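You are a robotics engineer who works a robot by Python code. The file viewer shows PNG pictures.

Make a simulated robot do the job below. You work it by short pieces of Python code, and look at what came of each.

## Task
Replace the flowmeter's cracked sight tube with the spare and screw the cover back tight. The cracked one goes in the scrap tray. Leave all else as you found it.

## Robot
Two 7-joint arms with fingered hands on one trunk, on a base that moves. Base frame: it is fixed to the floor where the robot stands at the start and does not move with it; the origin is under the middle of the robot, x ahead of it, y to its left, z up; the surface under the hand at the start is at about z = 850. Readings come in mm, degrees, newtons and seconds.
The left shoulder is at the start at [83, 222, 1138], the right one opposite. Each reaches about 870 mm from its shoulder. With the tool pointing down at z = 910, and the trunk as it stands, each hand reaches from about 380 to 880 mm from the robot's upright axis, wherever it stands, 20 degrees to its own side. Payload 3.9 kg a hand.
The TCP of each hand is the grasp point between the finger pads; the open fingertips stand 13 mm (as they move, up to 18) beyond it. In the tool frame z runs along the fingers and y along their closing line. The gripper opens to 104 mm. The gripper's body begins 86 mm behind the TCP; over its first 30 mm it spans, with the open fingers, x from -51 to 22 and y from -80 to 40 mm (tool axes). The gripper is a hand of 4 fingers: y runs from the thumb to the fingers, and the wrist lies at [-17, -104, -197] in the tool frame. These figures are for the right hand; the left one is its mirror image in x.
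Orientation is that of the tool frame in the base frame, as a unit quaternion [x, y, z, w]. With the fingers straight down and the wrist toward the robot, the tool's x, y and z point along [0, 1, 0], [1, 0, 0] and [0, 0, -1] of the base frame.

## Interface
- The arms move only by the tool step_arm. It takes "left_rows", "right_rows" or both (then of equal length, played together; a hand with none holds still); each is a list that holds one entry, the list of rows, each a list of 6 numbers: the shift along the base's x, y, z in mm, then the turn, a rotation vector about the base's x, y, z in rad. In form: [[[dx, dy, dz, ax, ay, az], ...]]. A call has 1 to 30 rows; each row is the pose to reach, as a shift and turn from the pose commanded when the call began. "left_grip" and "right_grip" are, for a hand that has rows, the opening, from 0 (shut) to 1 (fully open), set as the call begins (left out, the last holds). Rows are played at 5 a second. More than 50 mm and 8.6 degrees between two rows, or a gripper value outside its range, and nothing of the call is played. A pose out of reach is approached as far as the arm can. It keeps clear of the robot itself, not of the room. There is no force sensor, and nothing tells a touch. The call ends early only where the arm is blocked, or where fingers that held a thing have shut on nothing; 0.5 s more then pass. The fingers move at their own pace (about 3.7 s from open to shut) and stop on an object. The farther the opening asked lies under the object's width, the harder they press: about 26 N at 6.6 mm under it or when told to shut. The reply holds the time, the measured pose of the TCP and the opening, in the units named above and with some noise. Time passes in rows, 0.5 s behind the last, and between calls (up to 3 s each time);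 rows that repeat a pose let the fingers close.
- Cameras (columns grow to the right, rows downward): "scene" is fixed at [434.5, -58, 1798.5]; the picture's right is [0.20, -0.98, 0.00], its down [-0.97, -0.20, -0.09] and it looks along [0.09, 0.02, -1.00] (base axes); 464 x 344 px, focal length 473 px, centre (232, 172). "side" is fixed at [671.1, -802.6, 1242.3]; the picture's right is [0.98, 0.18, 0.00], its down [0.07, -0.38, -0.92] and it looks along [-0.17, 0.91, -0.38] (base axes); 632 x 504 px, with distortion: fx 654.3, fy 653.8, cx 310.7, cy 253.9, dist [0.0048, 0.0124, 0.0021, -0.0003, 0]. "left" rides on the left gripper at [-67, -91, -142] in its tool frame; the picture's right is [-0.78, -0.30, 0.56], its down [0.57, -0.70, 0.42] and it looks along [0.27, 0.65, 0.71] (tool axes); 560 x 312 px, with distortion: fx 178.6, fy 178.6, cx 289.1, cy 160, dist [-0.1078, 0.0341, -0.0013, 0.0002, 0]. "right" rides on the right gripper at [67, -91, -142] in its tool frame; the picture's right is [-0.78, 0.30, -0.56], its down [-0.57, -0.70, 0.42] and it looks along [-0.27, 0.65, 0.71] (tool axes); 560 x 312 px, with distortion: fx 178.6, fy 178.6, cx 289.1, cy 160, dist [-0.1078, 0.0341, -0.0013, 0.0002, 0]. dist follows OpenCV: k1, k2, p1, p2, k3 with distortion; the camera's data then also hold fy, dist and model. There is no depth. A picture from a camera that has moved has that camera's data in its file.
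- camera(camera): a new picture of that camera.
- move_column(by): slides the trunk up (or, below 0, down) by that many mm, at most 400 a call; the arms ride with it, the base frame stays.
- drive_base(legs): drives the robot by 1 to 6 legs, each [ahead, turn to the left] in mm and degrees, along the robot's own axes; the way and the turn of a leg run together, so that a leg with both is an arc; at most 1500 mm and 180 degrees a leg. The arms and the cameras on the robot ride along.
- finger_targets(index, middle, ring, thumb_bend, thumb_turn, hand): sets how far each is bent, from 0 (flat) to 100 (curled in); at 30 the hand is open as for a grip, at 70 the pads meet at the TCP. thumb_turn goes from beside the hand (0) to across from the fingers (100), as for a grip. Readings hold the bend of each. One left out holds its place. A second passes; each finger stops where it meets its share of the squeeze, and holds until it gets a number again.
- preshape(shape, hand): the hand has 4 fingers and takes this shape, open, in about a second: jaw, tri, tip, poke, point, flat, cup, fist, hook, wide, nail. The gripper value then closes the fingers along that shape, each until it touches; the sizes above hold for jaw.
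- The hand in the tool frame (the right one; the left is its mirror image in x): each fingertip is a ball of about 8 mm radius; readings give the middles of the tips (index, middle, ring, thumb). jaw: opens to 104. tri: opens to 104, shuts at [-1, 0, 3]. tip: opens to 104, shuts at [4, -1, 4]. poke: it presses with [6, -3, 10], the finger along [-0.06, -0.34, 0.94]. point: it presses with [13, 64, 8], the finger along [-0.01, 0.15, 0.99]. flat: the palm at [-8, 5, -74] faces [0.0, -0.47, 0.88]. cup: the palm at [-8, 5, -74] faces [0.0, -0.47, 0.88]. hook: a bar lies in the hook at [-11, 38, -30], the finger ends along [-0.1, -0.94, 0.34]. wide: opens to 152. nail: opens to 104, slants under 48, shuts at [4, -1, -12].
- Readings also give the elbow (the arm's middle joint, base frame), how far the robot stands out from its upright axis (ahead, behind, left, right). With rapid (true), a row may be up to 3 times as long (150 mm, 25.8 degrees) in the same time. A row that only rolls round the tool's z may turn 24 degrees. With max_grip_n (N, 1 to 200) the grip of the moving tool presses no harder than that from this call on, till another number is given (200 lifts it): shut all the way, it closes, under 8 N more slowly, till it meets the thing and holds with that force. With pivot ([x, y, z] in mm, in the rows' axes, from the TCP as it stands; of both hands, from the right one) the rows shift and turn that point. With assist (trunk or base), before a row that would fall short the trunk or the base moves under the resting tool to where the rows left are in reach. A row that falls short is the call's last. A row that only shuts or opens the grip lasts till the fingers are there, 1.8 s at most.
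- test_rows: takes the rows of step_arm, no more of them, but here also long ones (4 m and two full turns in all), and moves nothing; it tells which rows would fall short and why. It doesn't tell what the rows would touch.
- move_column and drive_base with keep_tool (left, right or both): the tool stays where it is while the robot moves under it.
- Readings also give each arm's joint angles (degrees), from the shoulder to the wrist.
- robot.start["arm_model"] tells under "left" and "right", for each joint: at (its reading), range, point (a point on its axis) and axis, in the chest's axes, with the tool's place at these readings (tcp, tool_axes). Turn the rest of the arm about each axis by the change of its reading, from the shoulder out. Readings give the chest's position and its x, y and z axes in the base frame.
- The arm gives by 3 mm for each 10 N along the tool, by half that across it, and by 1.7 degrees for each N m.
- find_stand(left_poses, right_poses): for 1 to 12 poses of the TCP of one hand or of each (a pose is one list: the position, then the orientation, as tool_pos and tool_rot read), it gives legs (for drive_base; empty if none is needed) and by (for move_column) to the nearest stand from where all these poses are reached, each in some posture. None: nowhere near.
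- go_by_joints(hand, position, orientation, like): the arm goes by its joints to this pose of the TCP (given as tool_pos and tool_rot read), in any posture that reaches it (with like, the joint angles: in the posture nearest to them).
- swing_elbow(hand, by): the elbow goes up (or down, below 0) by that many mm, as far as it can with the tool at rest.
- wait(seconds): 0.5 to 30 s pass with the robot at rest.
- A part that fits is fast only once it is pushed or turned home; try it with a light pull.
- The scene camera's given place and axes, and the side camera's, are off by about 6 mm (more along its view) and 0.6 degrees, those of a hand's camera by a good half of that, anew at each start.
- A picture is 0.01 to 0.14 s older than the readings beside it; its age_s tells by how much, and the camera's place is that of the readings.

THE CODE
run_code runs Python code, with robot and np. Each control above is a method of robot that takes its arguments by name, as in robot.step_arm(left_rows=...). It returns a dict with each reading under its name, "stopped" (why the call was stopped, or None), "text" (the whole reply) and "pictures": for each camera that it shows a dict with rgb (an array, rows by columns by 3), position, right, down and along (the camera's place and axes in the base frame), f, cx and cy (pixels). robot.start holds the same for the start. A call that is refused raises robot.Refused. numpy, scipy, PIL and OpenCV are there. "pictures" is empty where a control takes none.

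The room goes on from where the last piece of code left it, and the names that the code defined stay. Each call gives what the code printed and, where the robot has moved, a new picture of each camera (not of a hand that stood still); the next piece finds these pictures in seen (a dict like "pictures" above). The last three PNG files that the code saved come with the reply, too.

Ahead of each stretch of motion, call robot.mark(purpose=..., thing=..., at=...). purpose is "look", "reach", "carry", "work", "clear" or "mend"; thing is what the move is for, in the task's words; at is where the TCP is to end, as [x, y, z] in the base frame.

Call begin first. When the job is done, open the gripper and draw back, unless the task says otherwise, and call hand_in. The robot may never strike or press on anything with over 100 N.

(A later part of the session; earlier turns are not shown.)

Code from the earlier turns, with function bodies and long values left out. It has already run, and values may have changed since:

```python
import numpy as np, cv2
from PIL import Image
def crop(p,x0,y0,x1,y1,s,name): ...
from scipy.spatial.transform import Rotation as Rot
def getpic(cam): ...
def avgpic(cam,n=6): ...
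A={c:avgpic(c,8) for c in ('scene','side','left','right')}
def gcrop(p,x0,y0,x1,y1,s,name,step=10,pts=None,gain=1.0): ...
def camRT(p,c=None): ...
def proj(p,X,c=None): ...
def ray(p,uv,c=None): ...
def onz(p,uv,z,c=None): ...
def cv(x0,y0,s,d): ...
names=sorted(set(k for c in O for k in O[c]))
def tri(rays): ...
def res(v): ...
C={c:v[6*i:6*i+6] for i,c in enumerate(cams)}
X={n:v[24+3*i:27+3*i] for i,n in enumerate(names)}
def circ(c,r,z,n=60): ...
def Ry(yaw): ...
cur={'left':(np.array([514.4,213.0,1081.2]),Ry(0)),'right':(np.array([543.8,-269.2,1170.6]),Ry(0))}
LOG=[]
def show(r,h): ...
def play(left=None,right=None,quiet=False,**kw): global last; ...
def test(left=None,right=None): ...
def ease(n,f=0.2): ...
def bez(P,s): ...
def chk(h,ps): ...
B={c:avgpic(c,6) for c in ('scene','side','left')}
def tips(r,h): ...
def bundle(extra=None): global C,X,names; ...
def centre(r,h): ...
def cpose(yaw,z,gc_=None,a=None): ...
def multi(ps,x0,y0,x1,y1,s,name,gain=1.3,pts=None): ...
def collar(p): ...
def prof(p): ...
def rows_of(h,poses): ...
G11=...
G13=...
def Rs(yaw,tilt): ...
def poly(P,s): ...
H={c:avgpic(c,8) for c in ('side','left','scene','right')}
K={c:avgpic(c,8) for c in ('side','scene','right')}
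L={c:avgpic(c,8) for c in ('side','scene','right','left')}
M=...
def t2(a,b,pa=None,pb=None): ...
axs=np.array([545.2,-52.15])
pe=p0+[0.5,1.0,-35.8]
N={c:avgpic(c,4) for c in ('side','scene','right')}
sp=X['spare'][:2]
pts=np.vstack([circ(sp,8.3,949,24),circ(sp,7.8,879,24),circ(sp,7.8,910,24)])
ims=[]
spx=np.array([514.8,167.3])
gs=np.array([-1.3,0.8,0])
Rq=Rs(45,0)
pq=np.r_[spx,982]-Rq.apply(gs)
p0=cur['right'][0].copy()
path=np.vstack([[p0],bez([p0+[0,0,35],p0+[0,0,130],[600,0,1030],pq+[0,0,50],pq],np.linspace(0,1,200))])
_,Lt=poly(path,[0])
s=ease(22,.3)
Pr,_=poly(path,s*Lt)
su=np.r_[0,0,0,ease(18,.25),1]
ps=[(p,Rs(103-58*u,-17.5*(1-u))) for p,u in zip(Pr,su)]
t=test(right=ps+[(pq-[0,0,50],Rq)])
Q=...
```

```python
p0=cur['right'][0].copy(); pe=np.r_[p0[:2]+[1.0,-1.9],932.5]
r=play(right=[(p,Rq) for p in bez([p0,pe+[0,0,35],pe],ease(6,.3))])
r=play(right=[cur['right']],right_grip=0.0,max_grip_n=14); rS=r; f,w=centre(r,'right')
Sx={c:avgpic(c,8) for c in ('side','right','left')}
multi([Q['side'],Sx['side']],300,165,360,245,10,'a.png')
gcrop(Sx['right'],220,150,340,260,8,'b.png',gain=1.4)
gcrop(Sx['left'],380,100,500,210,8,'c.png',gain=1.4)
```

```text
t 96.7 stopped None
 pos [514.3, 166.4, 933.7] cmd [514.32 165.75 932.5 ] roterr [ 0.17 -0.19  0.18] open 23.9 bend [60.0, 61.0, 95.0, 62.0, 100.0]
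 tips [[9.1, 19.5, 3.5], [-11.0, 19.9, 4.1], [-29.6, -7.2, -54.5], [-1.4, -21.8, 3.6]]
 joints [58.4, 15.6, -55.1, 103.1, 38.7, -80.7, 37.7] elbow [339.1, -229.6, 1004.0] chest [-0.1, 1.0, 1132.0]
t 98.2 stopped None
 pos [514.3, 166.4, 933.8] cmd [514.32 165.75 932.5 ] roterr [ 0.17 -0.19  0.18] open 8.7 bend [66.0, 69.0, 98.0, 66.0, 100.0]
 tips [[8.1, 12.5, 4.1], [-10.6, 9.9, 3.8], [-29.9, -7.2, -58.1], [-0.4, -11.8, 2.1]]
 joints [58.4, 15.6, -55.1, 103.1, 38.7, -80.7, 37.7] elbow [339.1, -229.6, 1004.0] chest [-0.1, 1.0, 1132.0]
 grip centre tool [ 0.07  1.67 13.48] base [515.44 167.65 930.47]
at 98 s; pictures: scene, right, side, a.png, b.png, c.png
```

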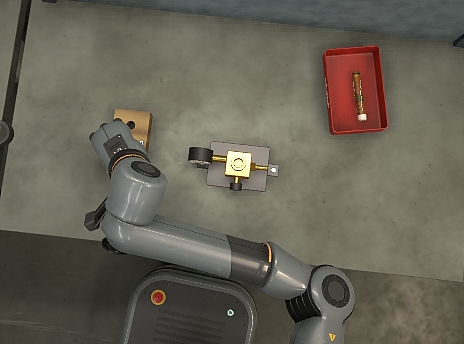

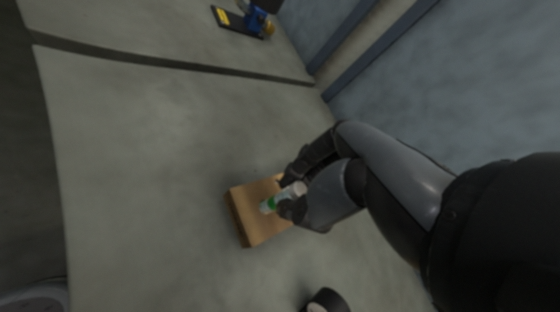

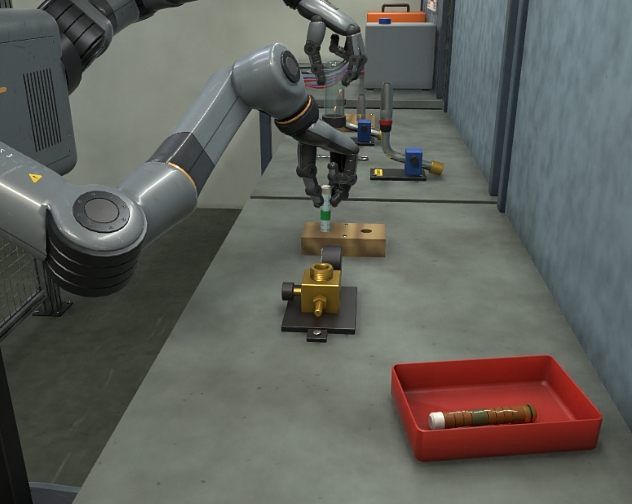

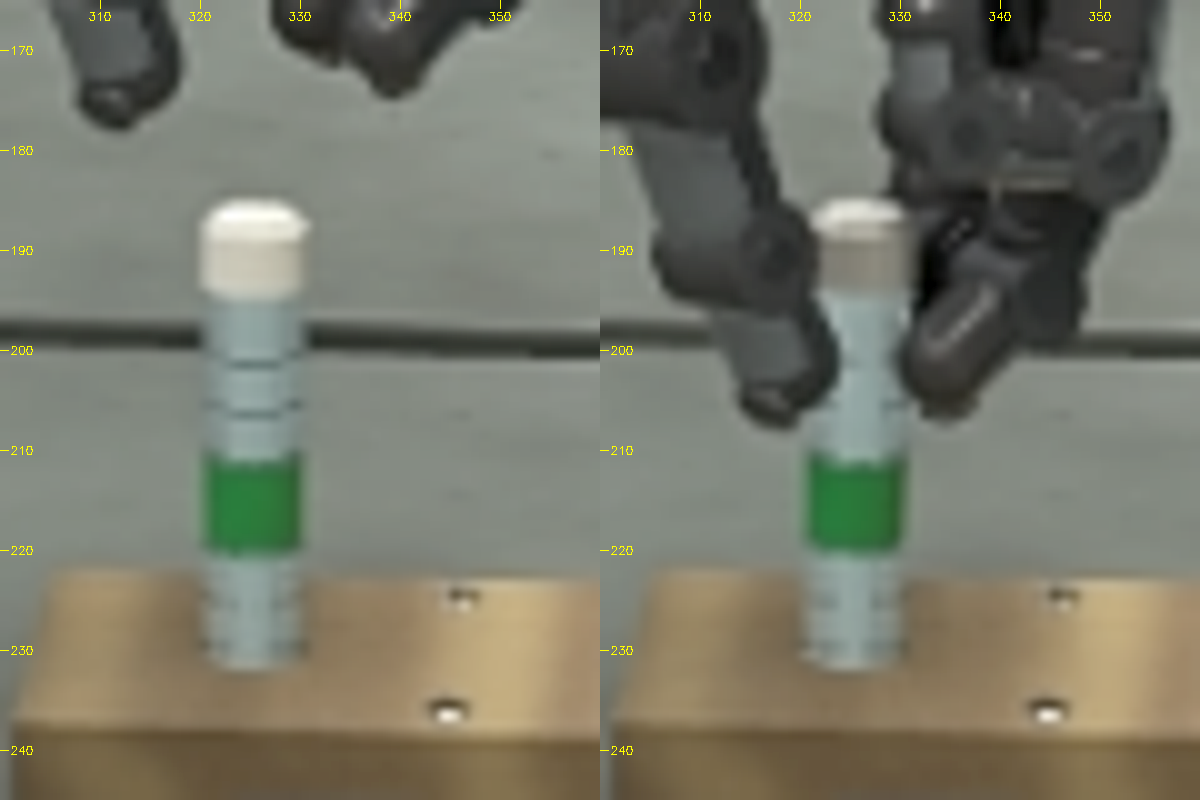

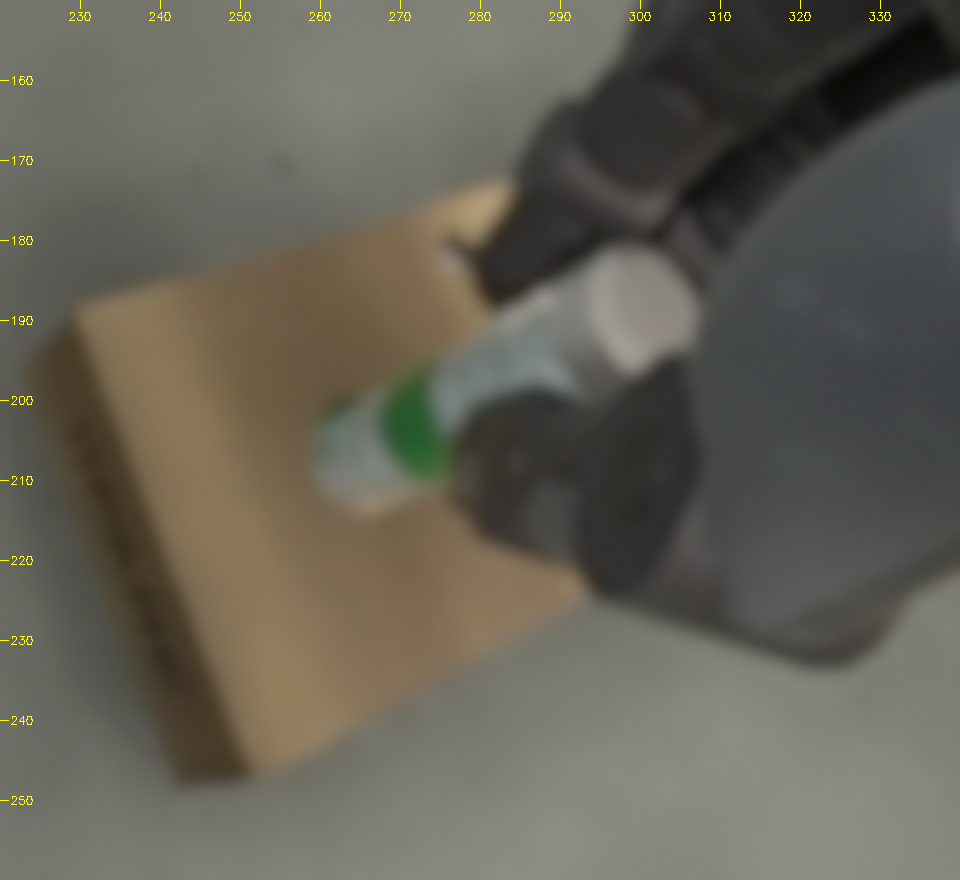

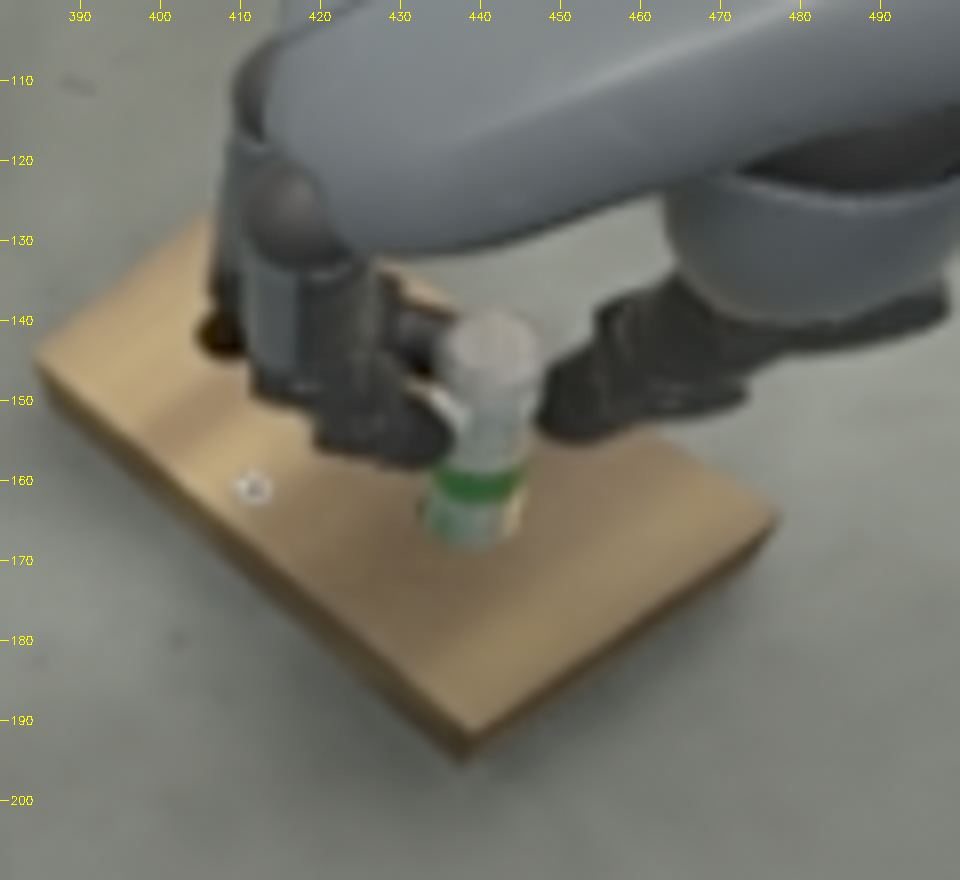

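```python
p0=cur['right'][0].copy(); pe=np.array([544.7,-53.3,1003.5])
robot.mark(purpose='carry',thing='spare sight tube',at=[544.7,-53.3,980.5])
path=np.vstack([[p0],bez([p0+[0,0,40],p0+[0,0,115],(p0+pe)/2+[0,0,65],pe+[0,0,45],pe],np.linspace(0,1,200))])
_,Lt=poly(path,[0])
vv=np.array([2,5,8,11,14,17,20,24,26,27,27,26,24,21,17,12,7,3.]); k=5; vv[k:]*=(Lt-vv[:k].sum())/vv[k:].sum()
Pr,_=poly(path,np.cumsum(vv)); print(Pr)
ps=[(p,Rq) for p in Pr]; t=test(right=ps)
if 'every row' in t['text']:
    r=play(right=ps); rU=r; f,w=centre(r,'right')
    U={c:avgpic(c,10) for c in ('side','right','left','scene')}
    seat=np.vstack([circ(axs,14.5,910,40),circ(axs,9,910.3,30),circ(axs,7.8,925,24),circ(axs,8.3,1020,24)])
    gcrop(U['side'],290,170,355,290,10,'a.png',pts=proj(U['side'],seat,C['side']),gain=1.3)
    gcrop(U['right'],230,170,320,245,13,'b.png',gain=1.4,pts=proj(U['right'],seat,C['right']))
    gcrop(U['left'],440,0,560,130,8,'c.png',gain=1.4,pts=proj(U['left'],seat,C['left']))
```

```text
[[ 514.32  165.75  934.5 ]
 [ 514.32  165.75  939.5 ]
 [ 514.32  165.75  947.5 ]
 [ 514.32  165.75  958.5 ]
 [ 514.32  165.75  972.5 ]
 [ 514.7   162.99  990.15]
 [ 516.27  151.67 1007.68]
 [ 519.21  130.49 1021.03]
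 [ 522.81  104.49 1028.96]
 [ 526.68   76.58 1033.31]
 [ 530.59   48.4  1035.19]
 [ 534.37   21.2  1035.12]
 [ 537.84   -3.83 1033.18]
 [ 540.83  -25.4  1029.1 ]
 [ 543.11  -41.82 1022.37]
 [ 544.34  -50.73 1013.61]
 [ 544.67  -53.07 1006.66]
 [ 544.7   -53.3  1003.5 ]]
every row is in reach
right fingertips at the last pose, as now bent (base frame): [[548.0, -38.0, 1000.0], [559.0, -54.0, 1000.0], [560.0, -79.0, 1062.0], [536.0, -62.0, 1002.0]]
t 102.2 stopped None
 pos [545.4, -52.7, 1002.8] cmd [ 544.7  -53.3 1003.5] roterr [ 0.17 -0.19  0.18] open 8.5 bend [67.0, 69.0, 100.0, 67.0, 100.0]
 tips [[8.5, 11.8, 4.6], [-10.8, 9.2, 2.3], [-29.5, -4.6, -63.7], [-0.4, -11.8, 2.1]]
 joints [45.2, 38.6, -27.4, 120.7, 57.6, -90.2, 18.6] elbow [299.1, -360.9, 999.5] chest [-0.0, 0.9, 1132.0]
 grip centre tool [ 0.06  1.5  13.31] base [546.43 -51.58 999.81]
at 102 s; pictures: scene, right, side, a.png, b.png, c.png
```

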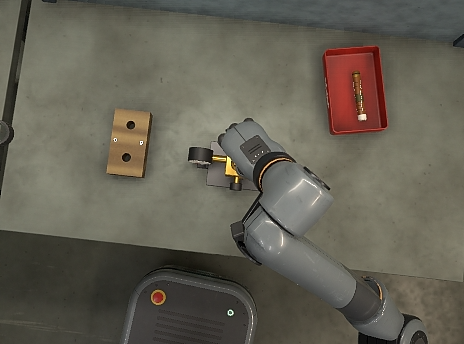

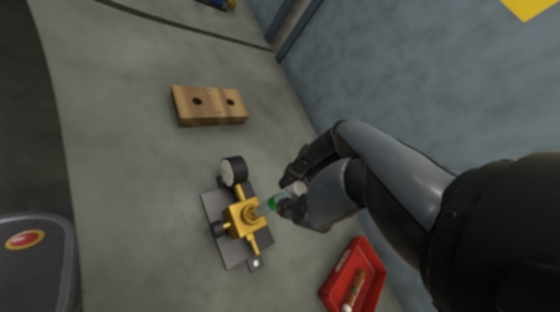

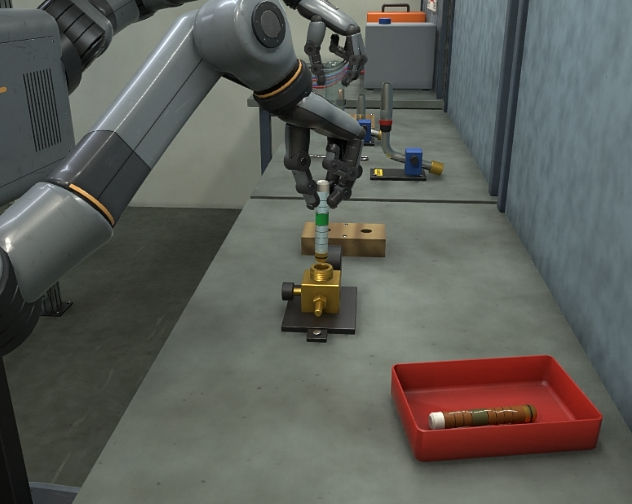

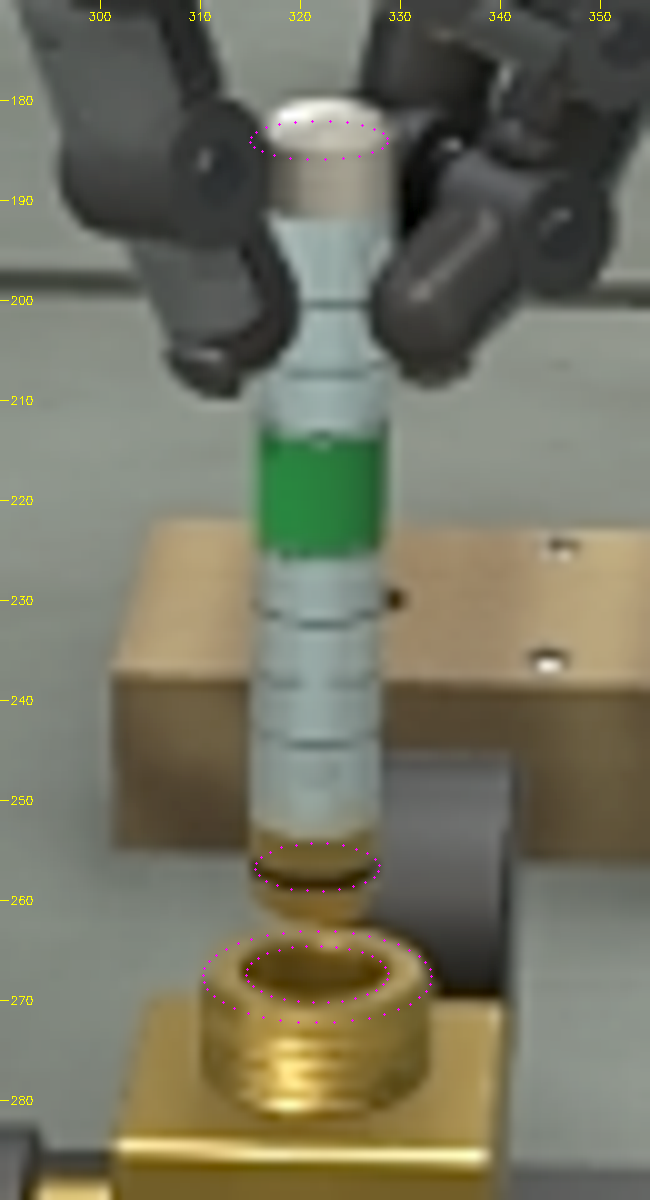

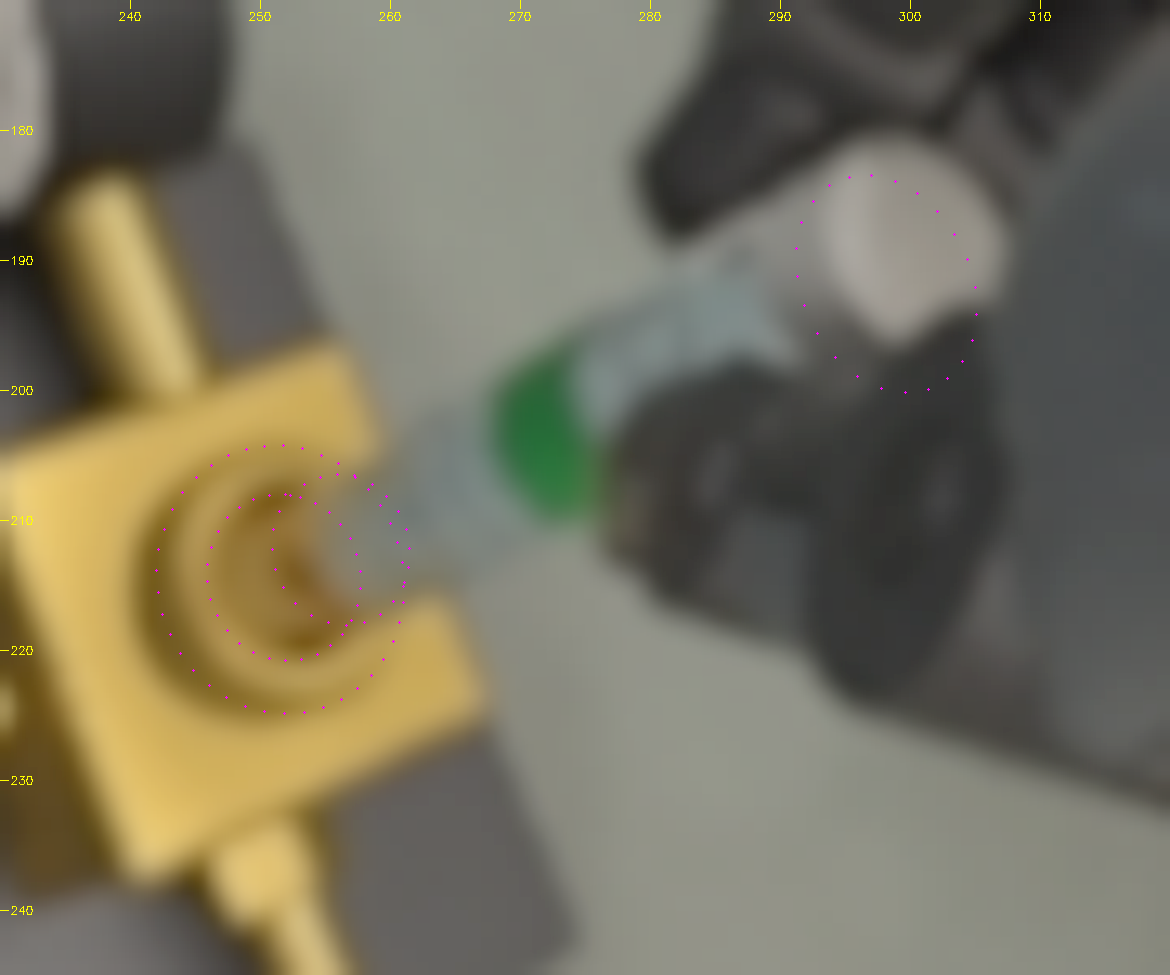

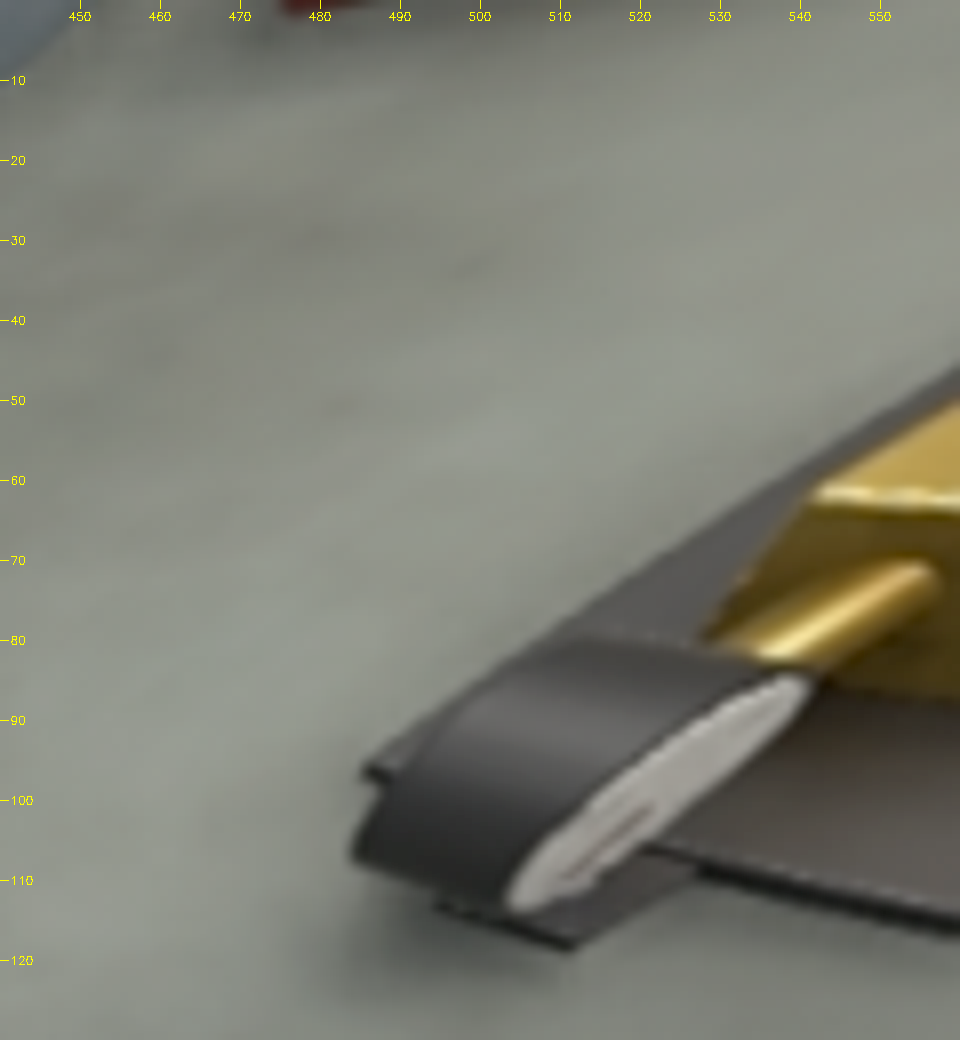

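```python
from scipy.ndimage import map_coordinates
def unwrap(p,c,a,z0,z1,w=22,s=9,gain=1.3,guides=(-7.8,7.8,-14.5,14.5)):
    R,t=camRT(p,C[c]); d=a-t[:2]; d/=np.linalg.norm(d); e=np.array([d[1],-d[0]])
    zs=np.arange(z1,z0,-1/s); ws=np.arange(-w,w,1/s); Wg,Zg=np.meshgrid(ws,zs)
    P_=np.c_[a[0]+Wg.ravel()*e[0],a[1]+Wg.ravel()*e[1],Zg.ravel()]; uv=proj(p,P_,C[c])-.5
    im=np.stack([map_coordinates(p['rgb'][...,k].astype(float),[uv[:,1],uv[:,0]],order=3) for k in range(3)],-1).reshape(len(zs),len(ws),3)
    im=np.ascontiguousarray((255*(np.clip(im,0,255)/255)**(1/gain)).astype(np.uint8))
    for g in guides: im[::6,int(round((g+w)*s))]=(255,0,255)
    for z in range(int(z0)//10*10+10,int(z1),10): cv2.putText(im,'-%d'%z,(0,int((z1-z)*s)+4),0,0.4,(255,255,0),1)
    print(c,'picture right =',e); return im
Image.fromarray(np.hstack([unwrap(H['side'],'side',axs,875,1040,s=7),unwrap(U['side'],'side',axs,875,1040,s=7),unwrap(U['right'],'right',axs,875,1040,s=7)])).save('a.png')
```

```text
side picture right = [0.99 0.16]
side picture right = [0.99 0.16]
right picture right = [ 0.14 -0.99]
at 102 s; pictures: a.png
```

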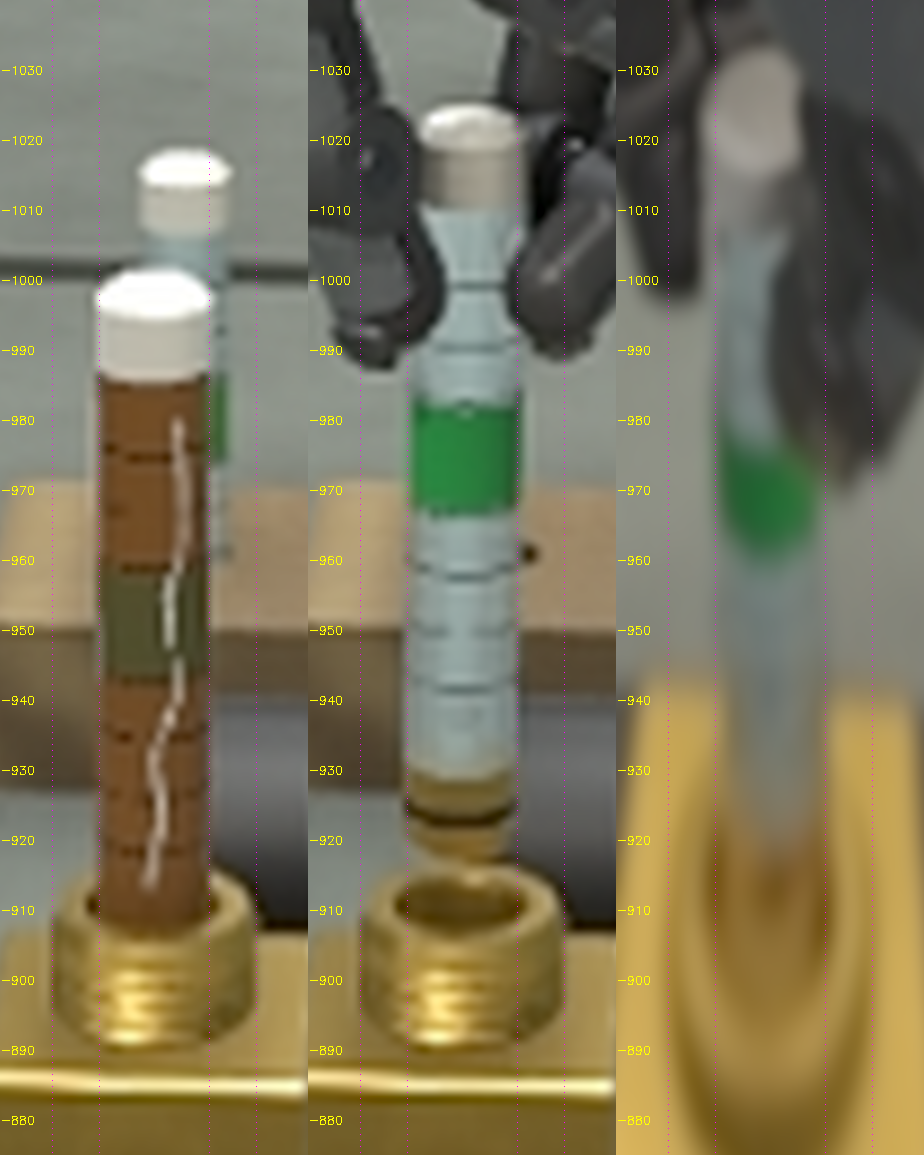

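```python
def align(h,bot,top,target):
    bot=np.array(bot,float); d=np.array(top)-bot; d/=np.linalg.norm(d)
    rv=np.cross(d,[0,0,1.]); dR=Rot.from_rotvec(rv); p,R=cur[h]
    return (np.array(target)+dR.apply(p-bot),dR*R)
def lerp(a,b,s):
    rv=(b[1]*a[1].inv()).as_rotvec(); return [(a[0]+(b[0]-a[0])*u,Rot.from_rotvec(rv*u)*a[1]) for u in s]
g=align('right',[*(axs+[0.16,-1.5]),920],[*(axs+[1.15,2.8]),1020],[*axs,914]); print(g[0])
r=play(right=lerp(cur['right'],g,ease(3,.4))); 
U2={c:avgpic(c,10) for c in ('side','right')}
Image.fromarray(np.hstack([unwrap(U2['side'],'side',axs,875,1030,s=8),unwrap(U2['right'],'right',axs,875,1030,s=8)])).save('a.png')
```

```text
[543.71 -55.39 997.43]
t 103.2 stopped None
 pos [544.8, -54.5, 998.4] cmd [543.71 -55.39 997.43] roterr [0.09 0.13 0.08] open 8.5 bend [67.0, 69.0, 100.0, 67.0, 100.0]
 tips [[8.5, 11.8, 4.6], [-10.8, 9.2, 2.3], [-29.5, -4.6, -63.7], [-0.4, -11.8, 2.1]]
 joints [42.4, 39.0, -26.0, 121.7, 57.7, -88.0, 17.9] elbow [287.4, -363.9, 991.3] chest [-0.0, 1.0, 1132.0]
side picture right = [0.99 0.16]
right picture right = [ 0.21 -0.98]
at 103 s; pictures: scene, right, side, a.png
```

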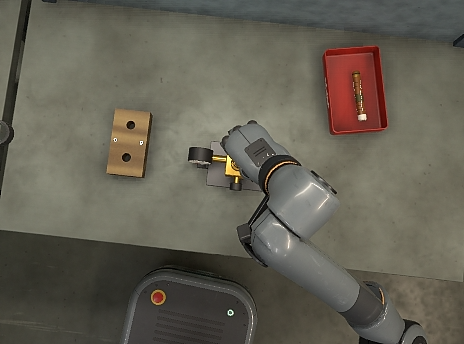

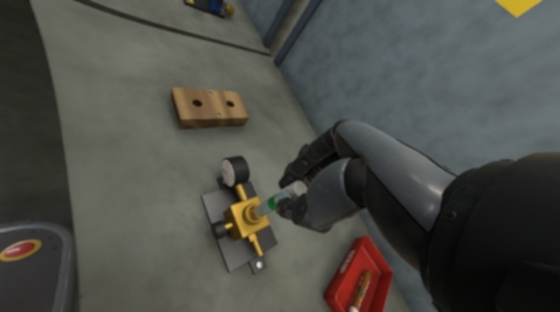

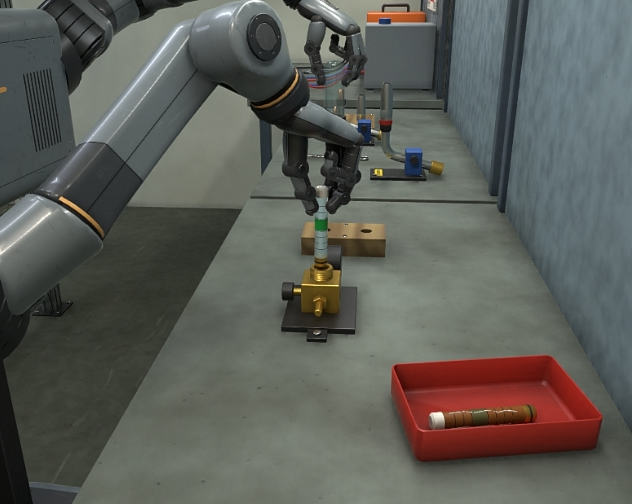

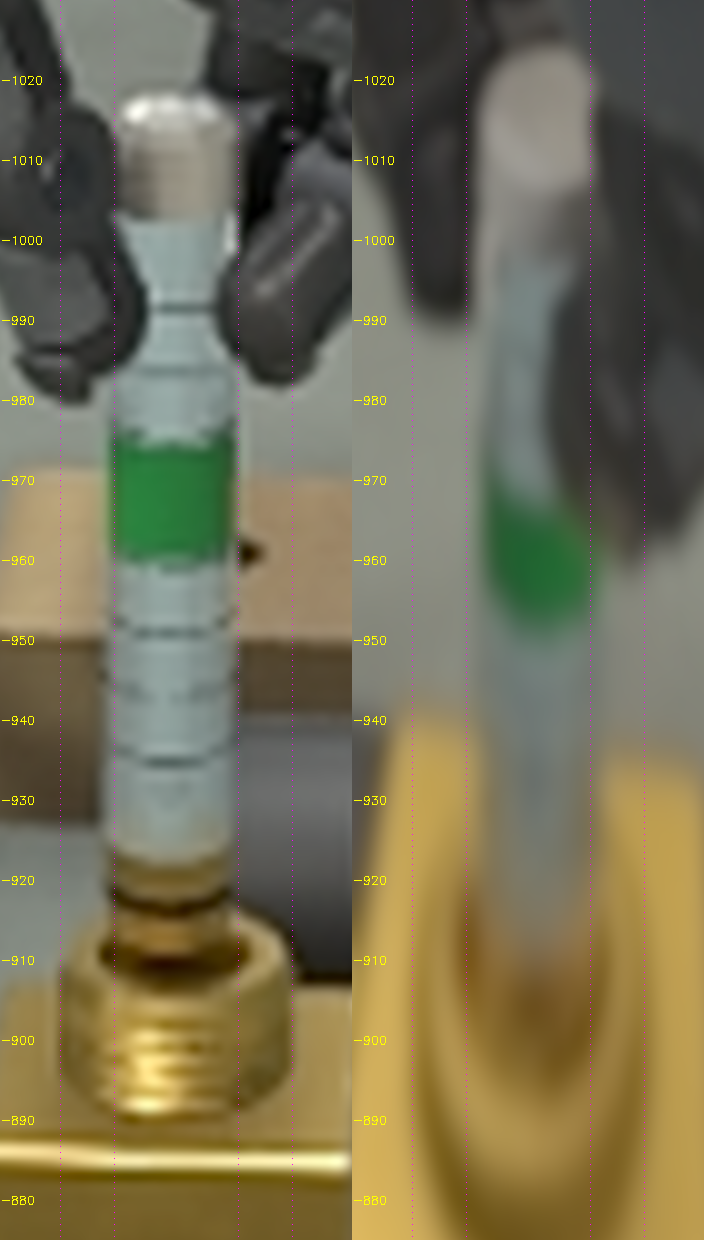

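```python
g=align('right',[*(axs+[-0.76,-0.9]),914],[*(axs+[0.2,-0.3]),1014],[*axs,911.5]); print(g[0])
robot.mark(purpose='work',thing='spare sight tube',at=[float(x) for x in g[0]-[0,0,16.5]])
ps=[g]+[(g[0]-[0,0,d],g[1]) for d in (2,4.5,7.5,10.5,13,15,16.5)]
r=play(right=ps); 
U3={c:avgpic(c,10) for c in ('side','right')}
Image.fromarray(np.hstack([unwrap(H['side'],'side',axs,875,1030,s=8),unwrap(U3['side'],'side',axs,875,1030,s=8),unwrap(U3['right'],'right',axs,875,1030,s=8)])).save('a.png')
multi([U2['right'],U3['right']],235,170,320,240,8,'b.png',gain=1.4)
```

```text
[543.67 -54.99 994.9 ]
t 105.1 stopped None
 pos [542.1, -53.9, 979.8] cmd [543.67 -54.99 978.4 ] roterr [-0.12  0.12  0.18] open 8.2 bend [67.0, 69.0, 100.0, 67.0, 100.0]
 tips [[8.5, 11.8, 4.6], [-10.8, 9.2, 2.3], [-29.5, -4.6, -63.7], [-0.4, -11.8, 2.1]]
 joints [40.0, 39.1, -27.2, 122.3, 55.4, -85.7, 17.3] elbow [277.4, -367.3, 980.1] chest [-0.5, 0.9, 1132.0]
side picture right = [0.99 0.16]
side picture right = [0.99 0.16]
right picture right = [ 0.21 -0.98]
at 105 s; pictures: scene, right, side, a.png, b.png
```

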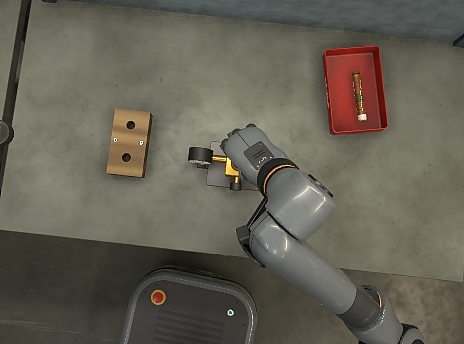

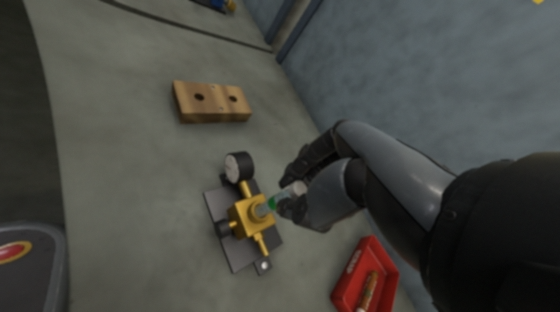

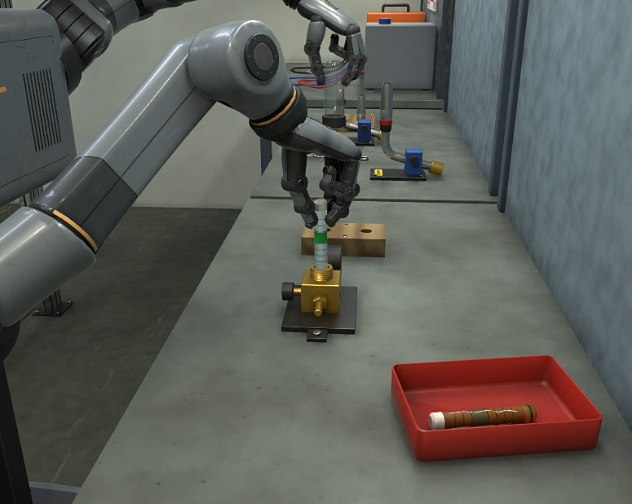

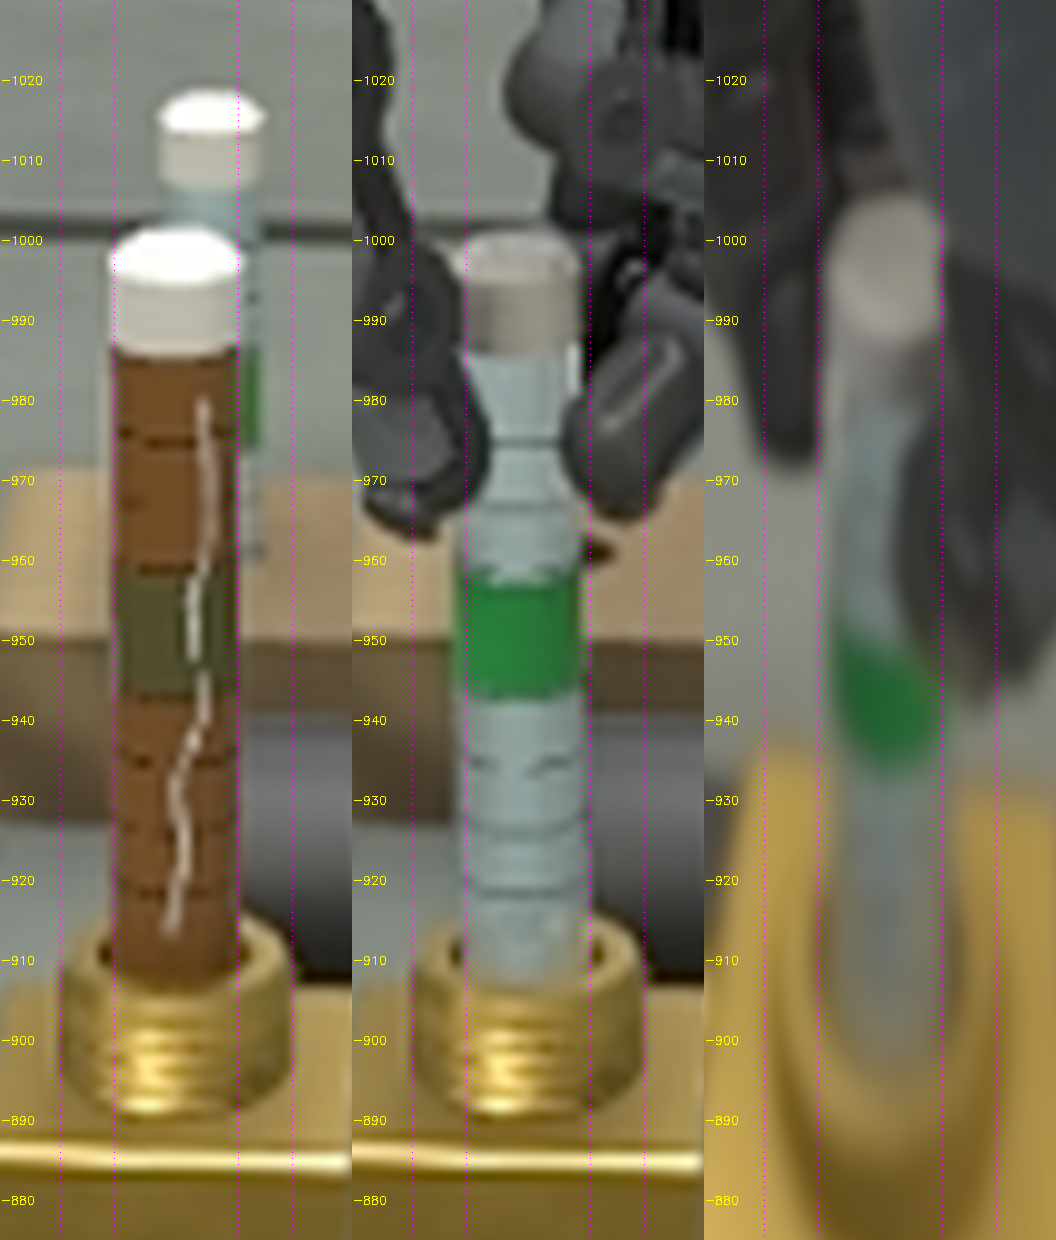

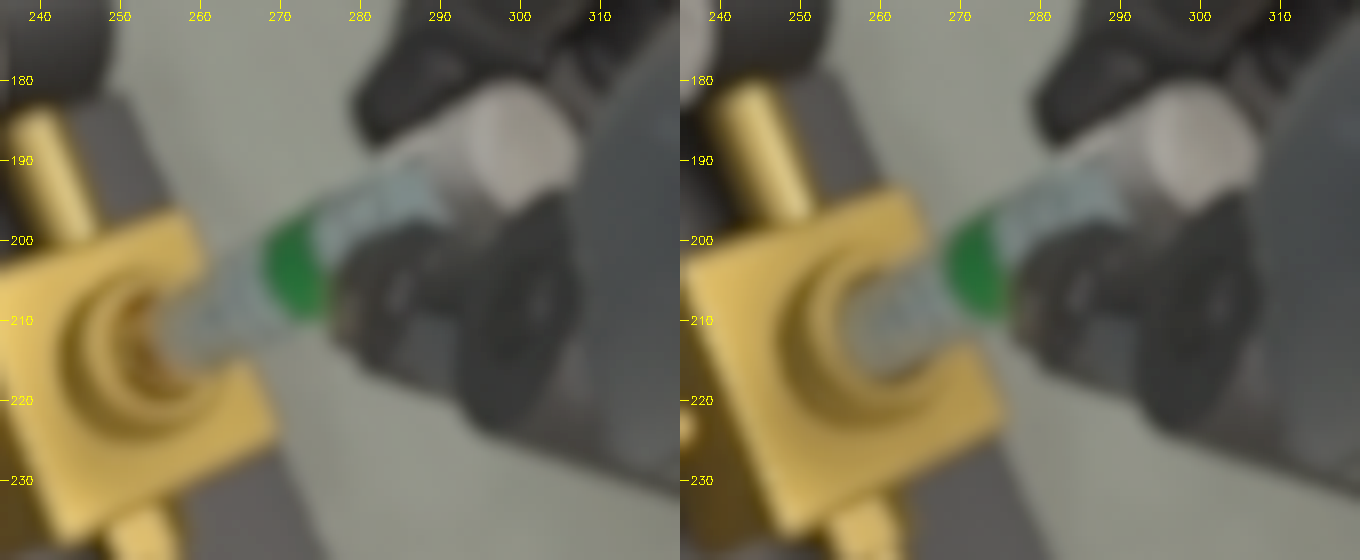

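```python
rest=np.array([540,-300,1170.])
robot.mark(purpose='clear',thing='spare sight tube',at=list(map(float,rest)))
p0,Rc=cur['right']
r=play(right=[(p0+[1.0,0,1.4],Rc)],right_grip=0.3)
p0=cur['right'][0].copy()
path=np.vstack([[p0],bez([p0+[0,0,36],p0+[0,0,110],rest+[0,100,-10],rest],np.linspace(0,1,200))])
_,Lt=poly(path,[0]); Pr,_=poly(path,ease(15,.35)*Lt)
su=np.r_[0,0,ease(13,.3)]
ps=[(p,q[1]) for p,q in zip(Pr,lerp(cur['right'],(rest,Rs(15,0)),su))]
chk('right',ps); print(Pr[:6]); t=test(right=ps)
if 'every row' in t['text'] and r['right_opening']>24:
    r=play(right=ps)
    W={c:avgpic(c,8) for c in ('side','right','scene','left')}
    Image.fromarray(np.hstack([unwrap(H['side'],'side',axs,875,1030,s=7),unwrap(W['side'],'side',axs,875,1030,s=7)])).save('a.png')
    multi([H['scene'],W['scene']],222,145,256,181,16,'b.png',gain=0.6)
    multi([H['left'],W['left']],260,160,360,250,7,'c.png',gain=1.5)
```

```text
t 105.7 stopped None
 pos [544.1, -55.0, 980.0] cmd [544.67 -54.99 979.8 ] roterr [-0.28  0.32  0.07] open 10.9 bend [65.0, 68.0, 100.0, 66.0, 100.0]
 tips [[8.7, 14.5, 4.3], [-11.0, 10.9, 3.9], [-29.5, -4.6, -63.7], [-0.3, -13.6, 3.3]]
 joints [40.2, 39.1, -27.2, 122.1, 55.6, -85.7, 17.1] elbow [281.2, -368.5, 983.2] chest [-0.2, 0.9, 1131.9]
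15 rows; max step 35.174430270231035 3.313147056631364
[[ 544.67  -54.99  983.15]
 [ 544.67  -54.99  993.2 ]
 [ 544.67  -54.99 1009.96]
 [ 544.59  -57.59 1033.16]
 [ 544.18  -71.28 1059.86]
 [ 543.49  -95.23 1085.53]]
every row is in reach
right fingertips at the last pose, as now bent (base frame): [[554.0, -288.0, 1166.0], [557.0, -307.0, 1166.0], [542.0, -330.0, 1234.0], [523.0, -304.0, 1167.0]]
at 106 s; pictures: scene, right, side
```

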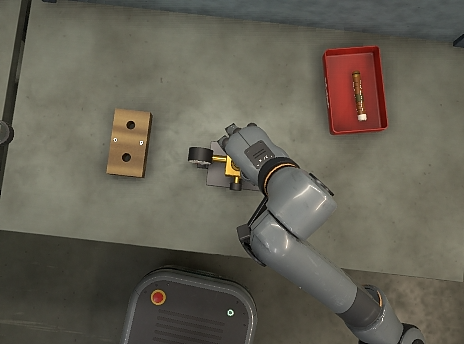

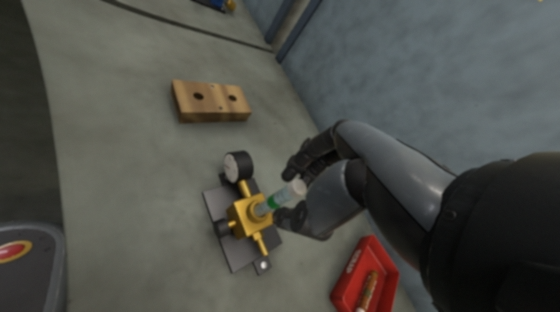

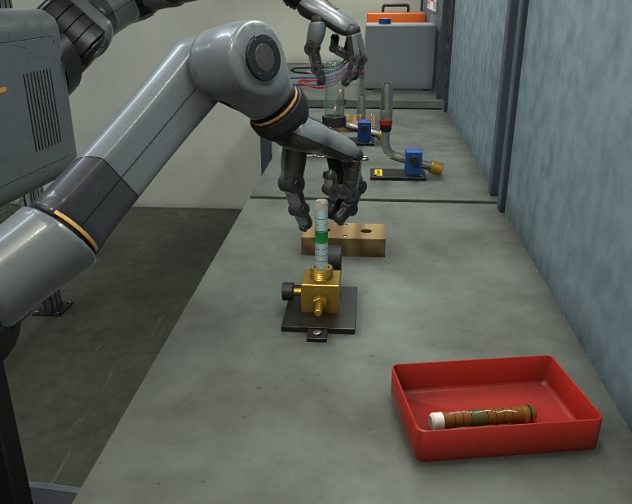

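```python
r=play(right=ps,right_grip=0.6)
W={c:avgpic(c,8) for c in ('side','right','scene','left')}
Image.fromarray(np.hstack([unwrap(H['side'],'side',axs,875,1030,s=7),unwrap(W['side'],'side',axs,875,1030,s=7)])).save('a.png')
multi([H['scene'],W['scene']],222,145,256,181,16,'b.png',gain=0.6)
multi([G13['left'],W['left']],260,160,360,250,7,'c.png',gain=1.5)
print(r['left_tool_pos'],np.mean([q['left_tool_pos'] for _,q in LOG[-14:]],0))
```

```text
t 109.6 stopped None
 pos [540.4, -300.4, 1170.9] cmd [ 540. -300. 1170.] roterr [ 0.23  0.11 -0.05] open 61.1 bend [46.0, 46.0, 95.0, 47.0, 100.0]
 tips [[10.5, 39.0, 4.3], [-11.3, 39.0, 4.0], [-29.8, -7.6, -53.5], [-0.5, -40.0, 3.5]]
 joints [46.4, 74.1, -3.2, 114.8, 82.4, -97.4, 26.9] elbow [221.8, -476.0, 1129.9] chest [0.5, 1.0, 1134.3]
side picture right = [0.99 0.16]
side picture right = [0.99 0.16]
[499.8, 350.2, 1091.3] [ 500.08  350.31 1091.16]
at 110 s; pictures: scene, right, side, a.png, b.png, c.png
```

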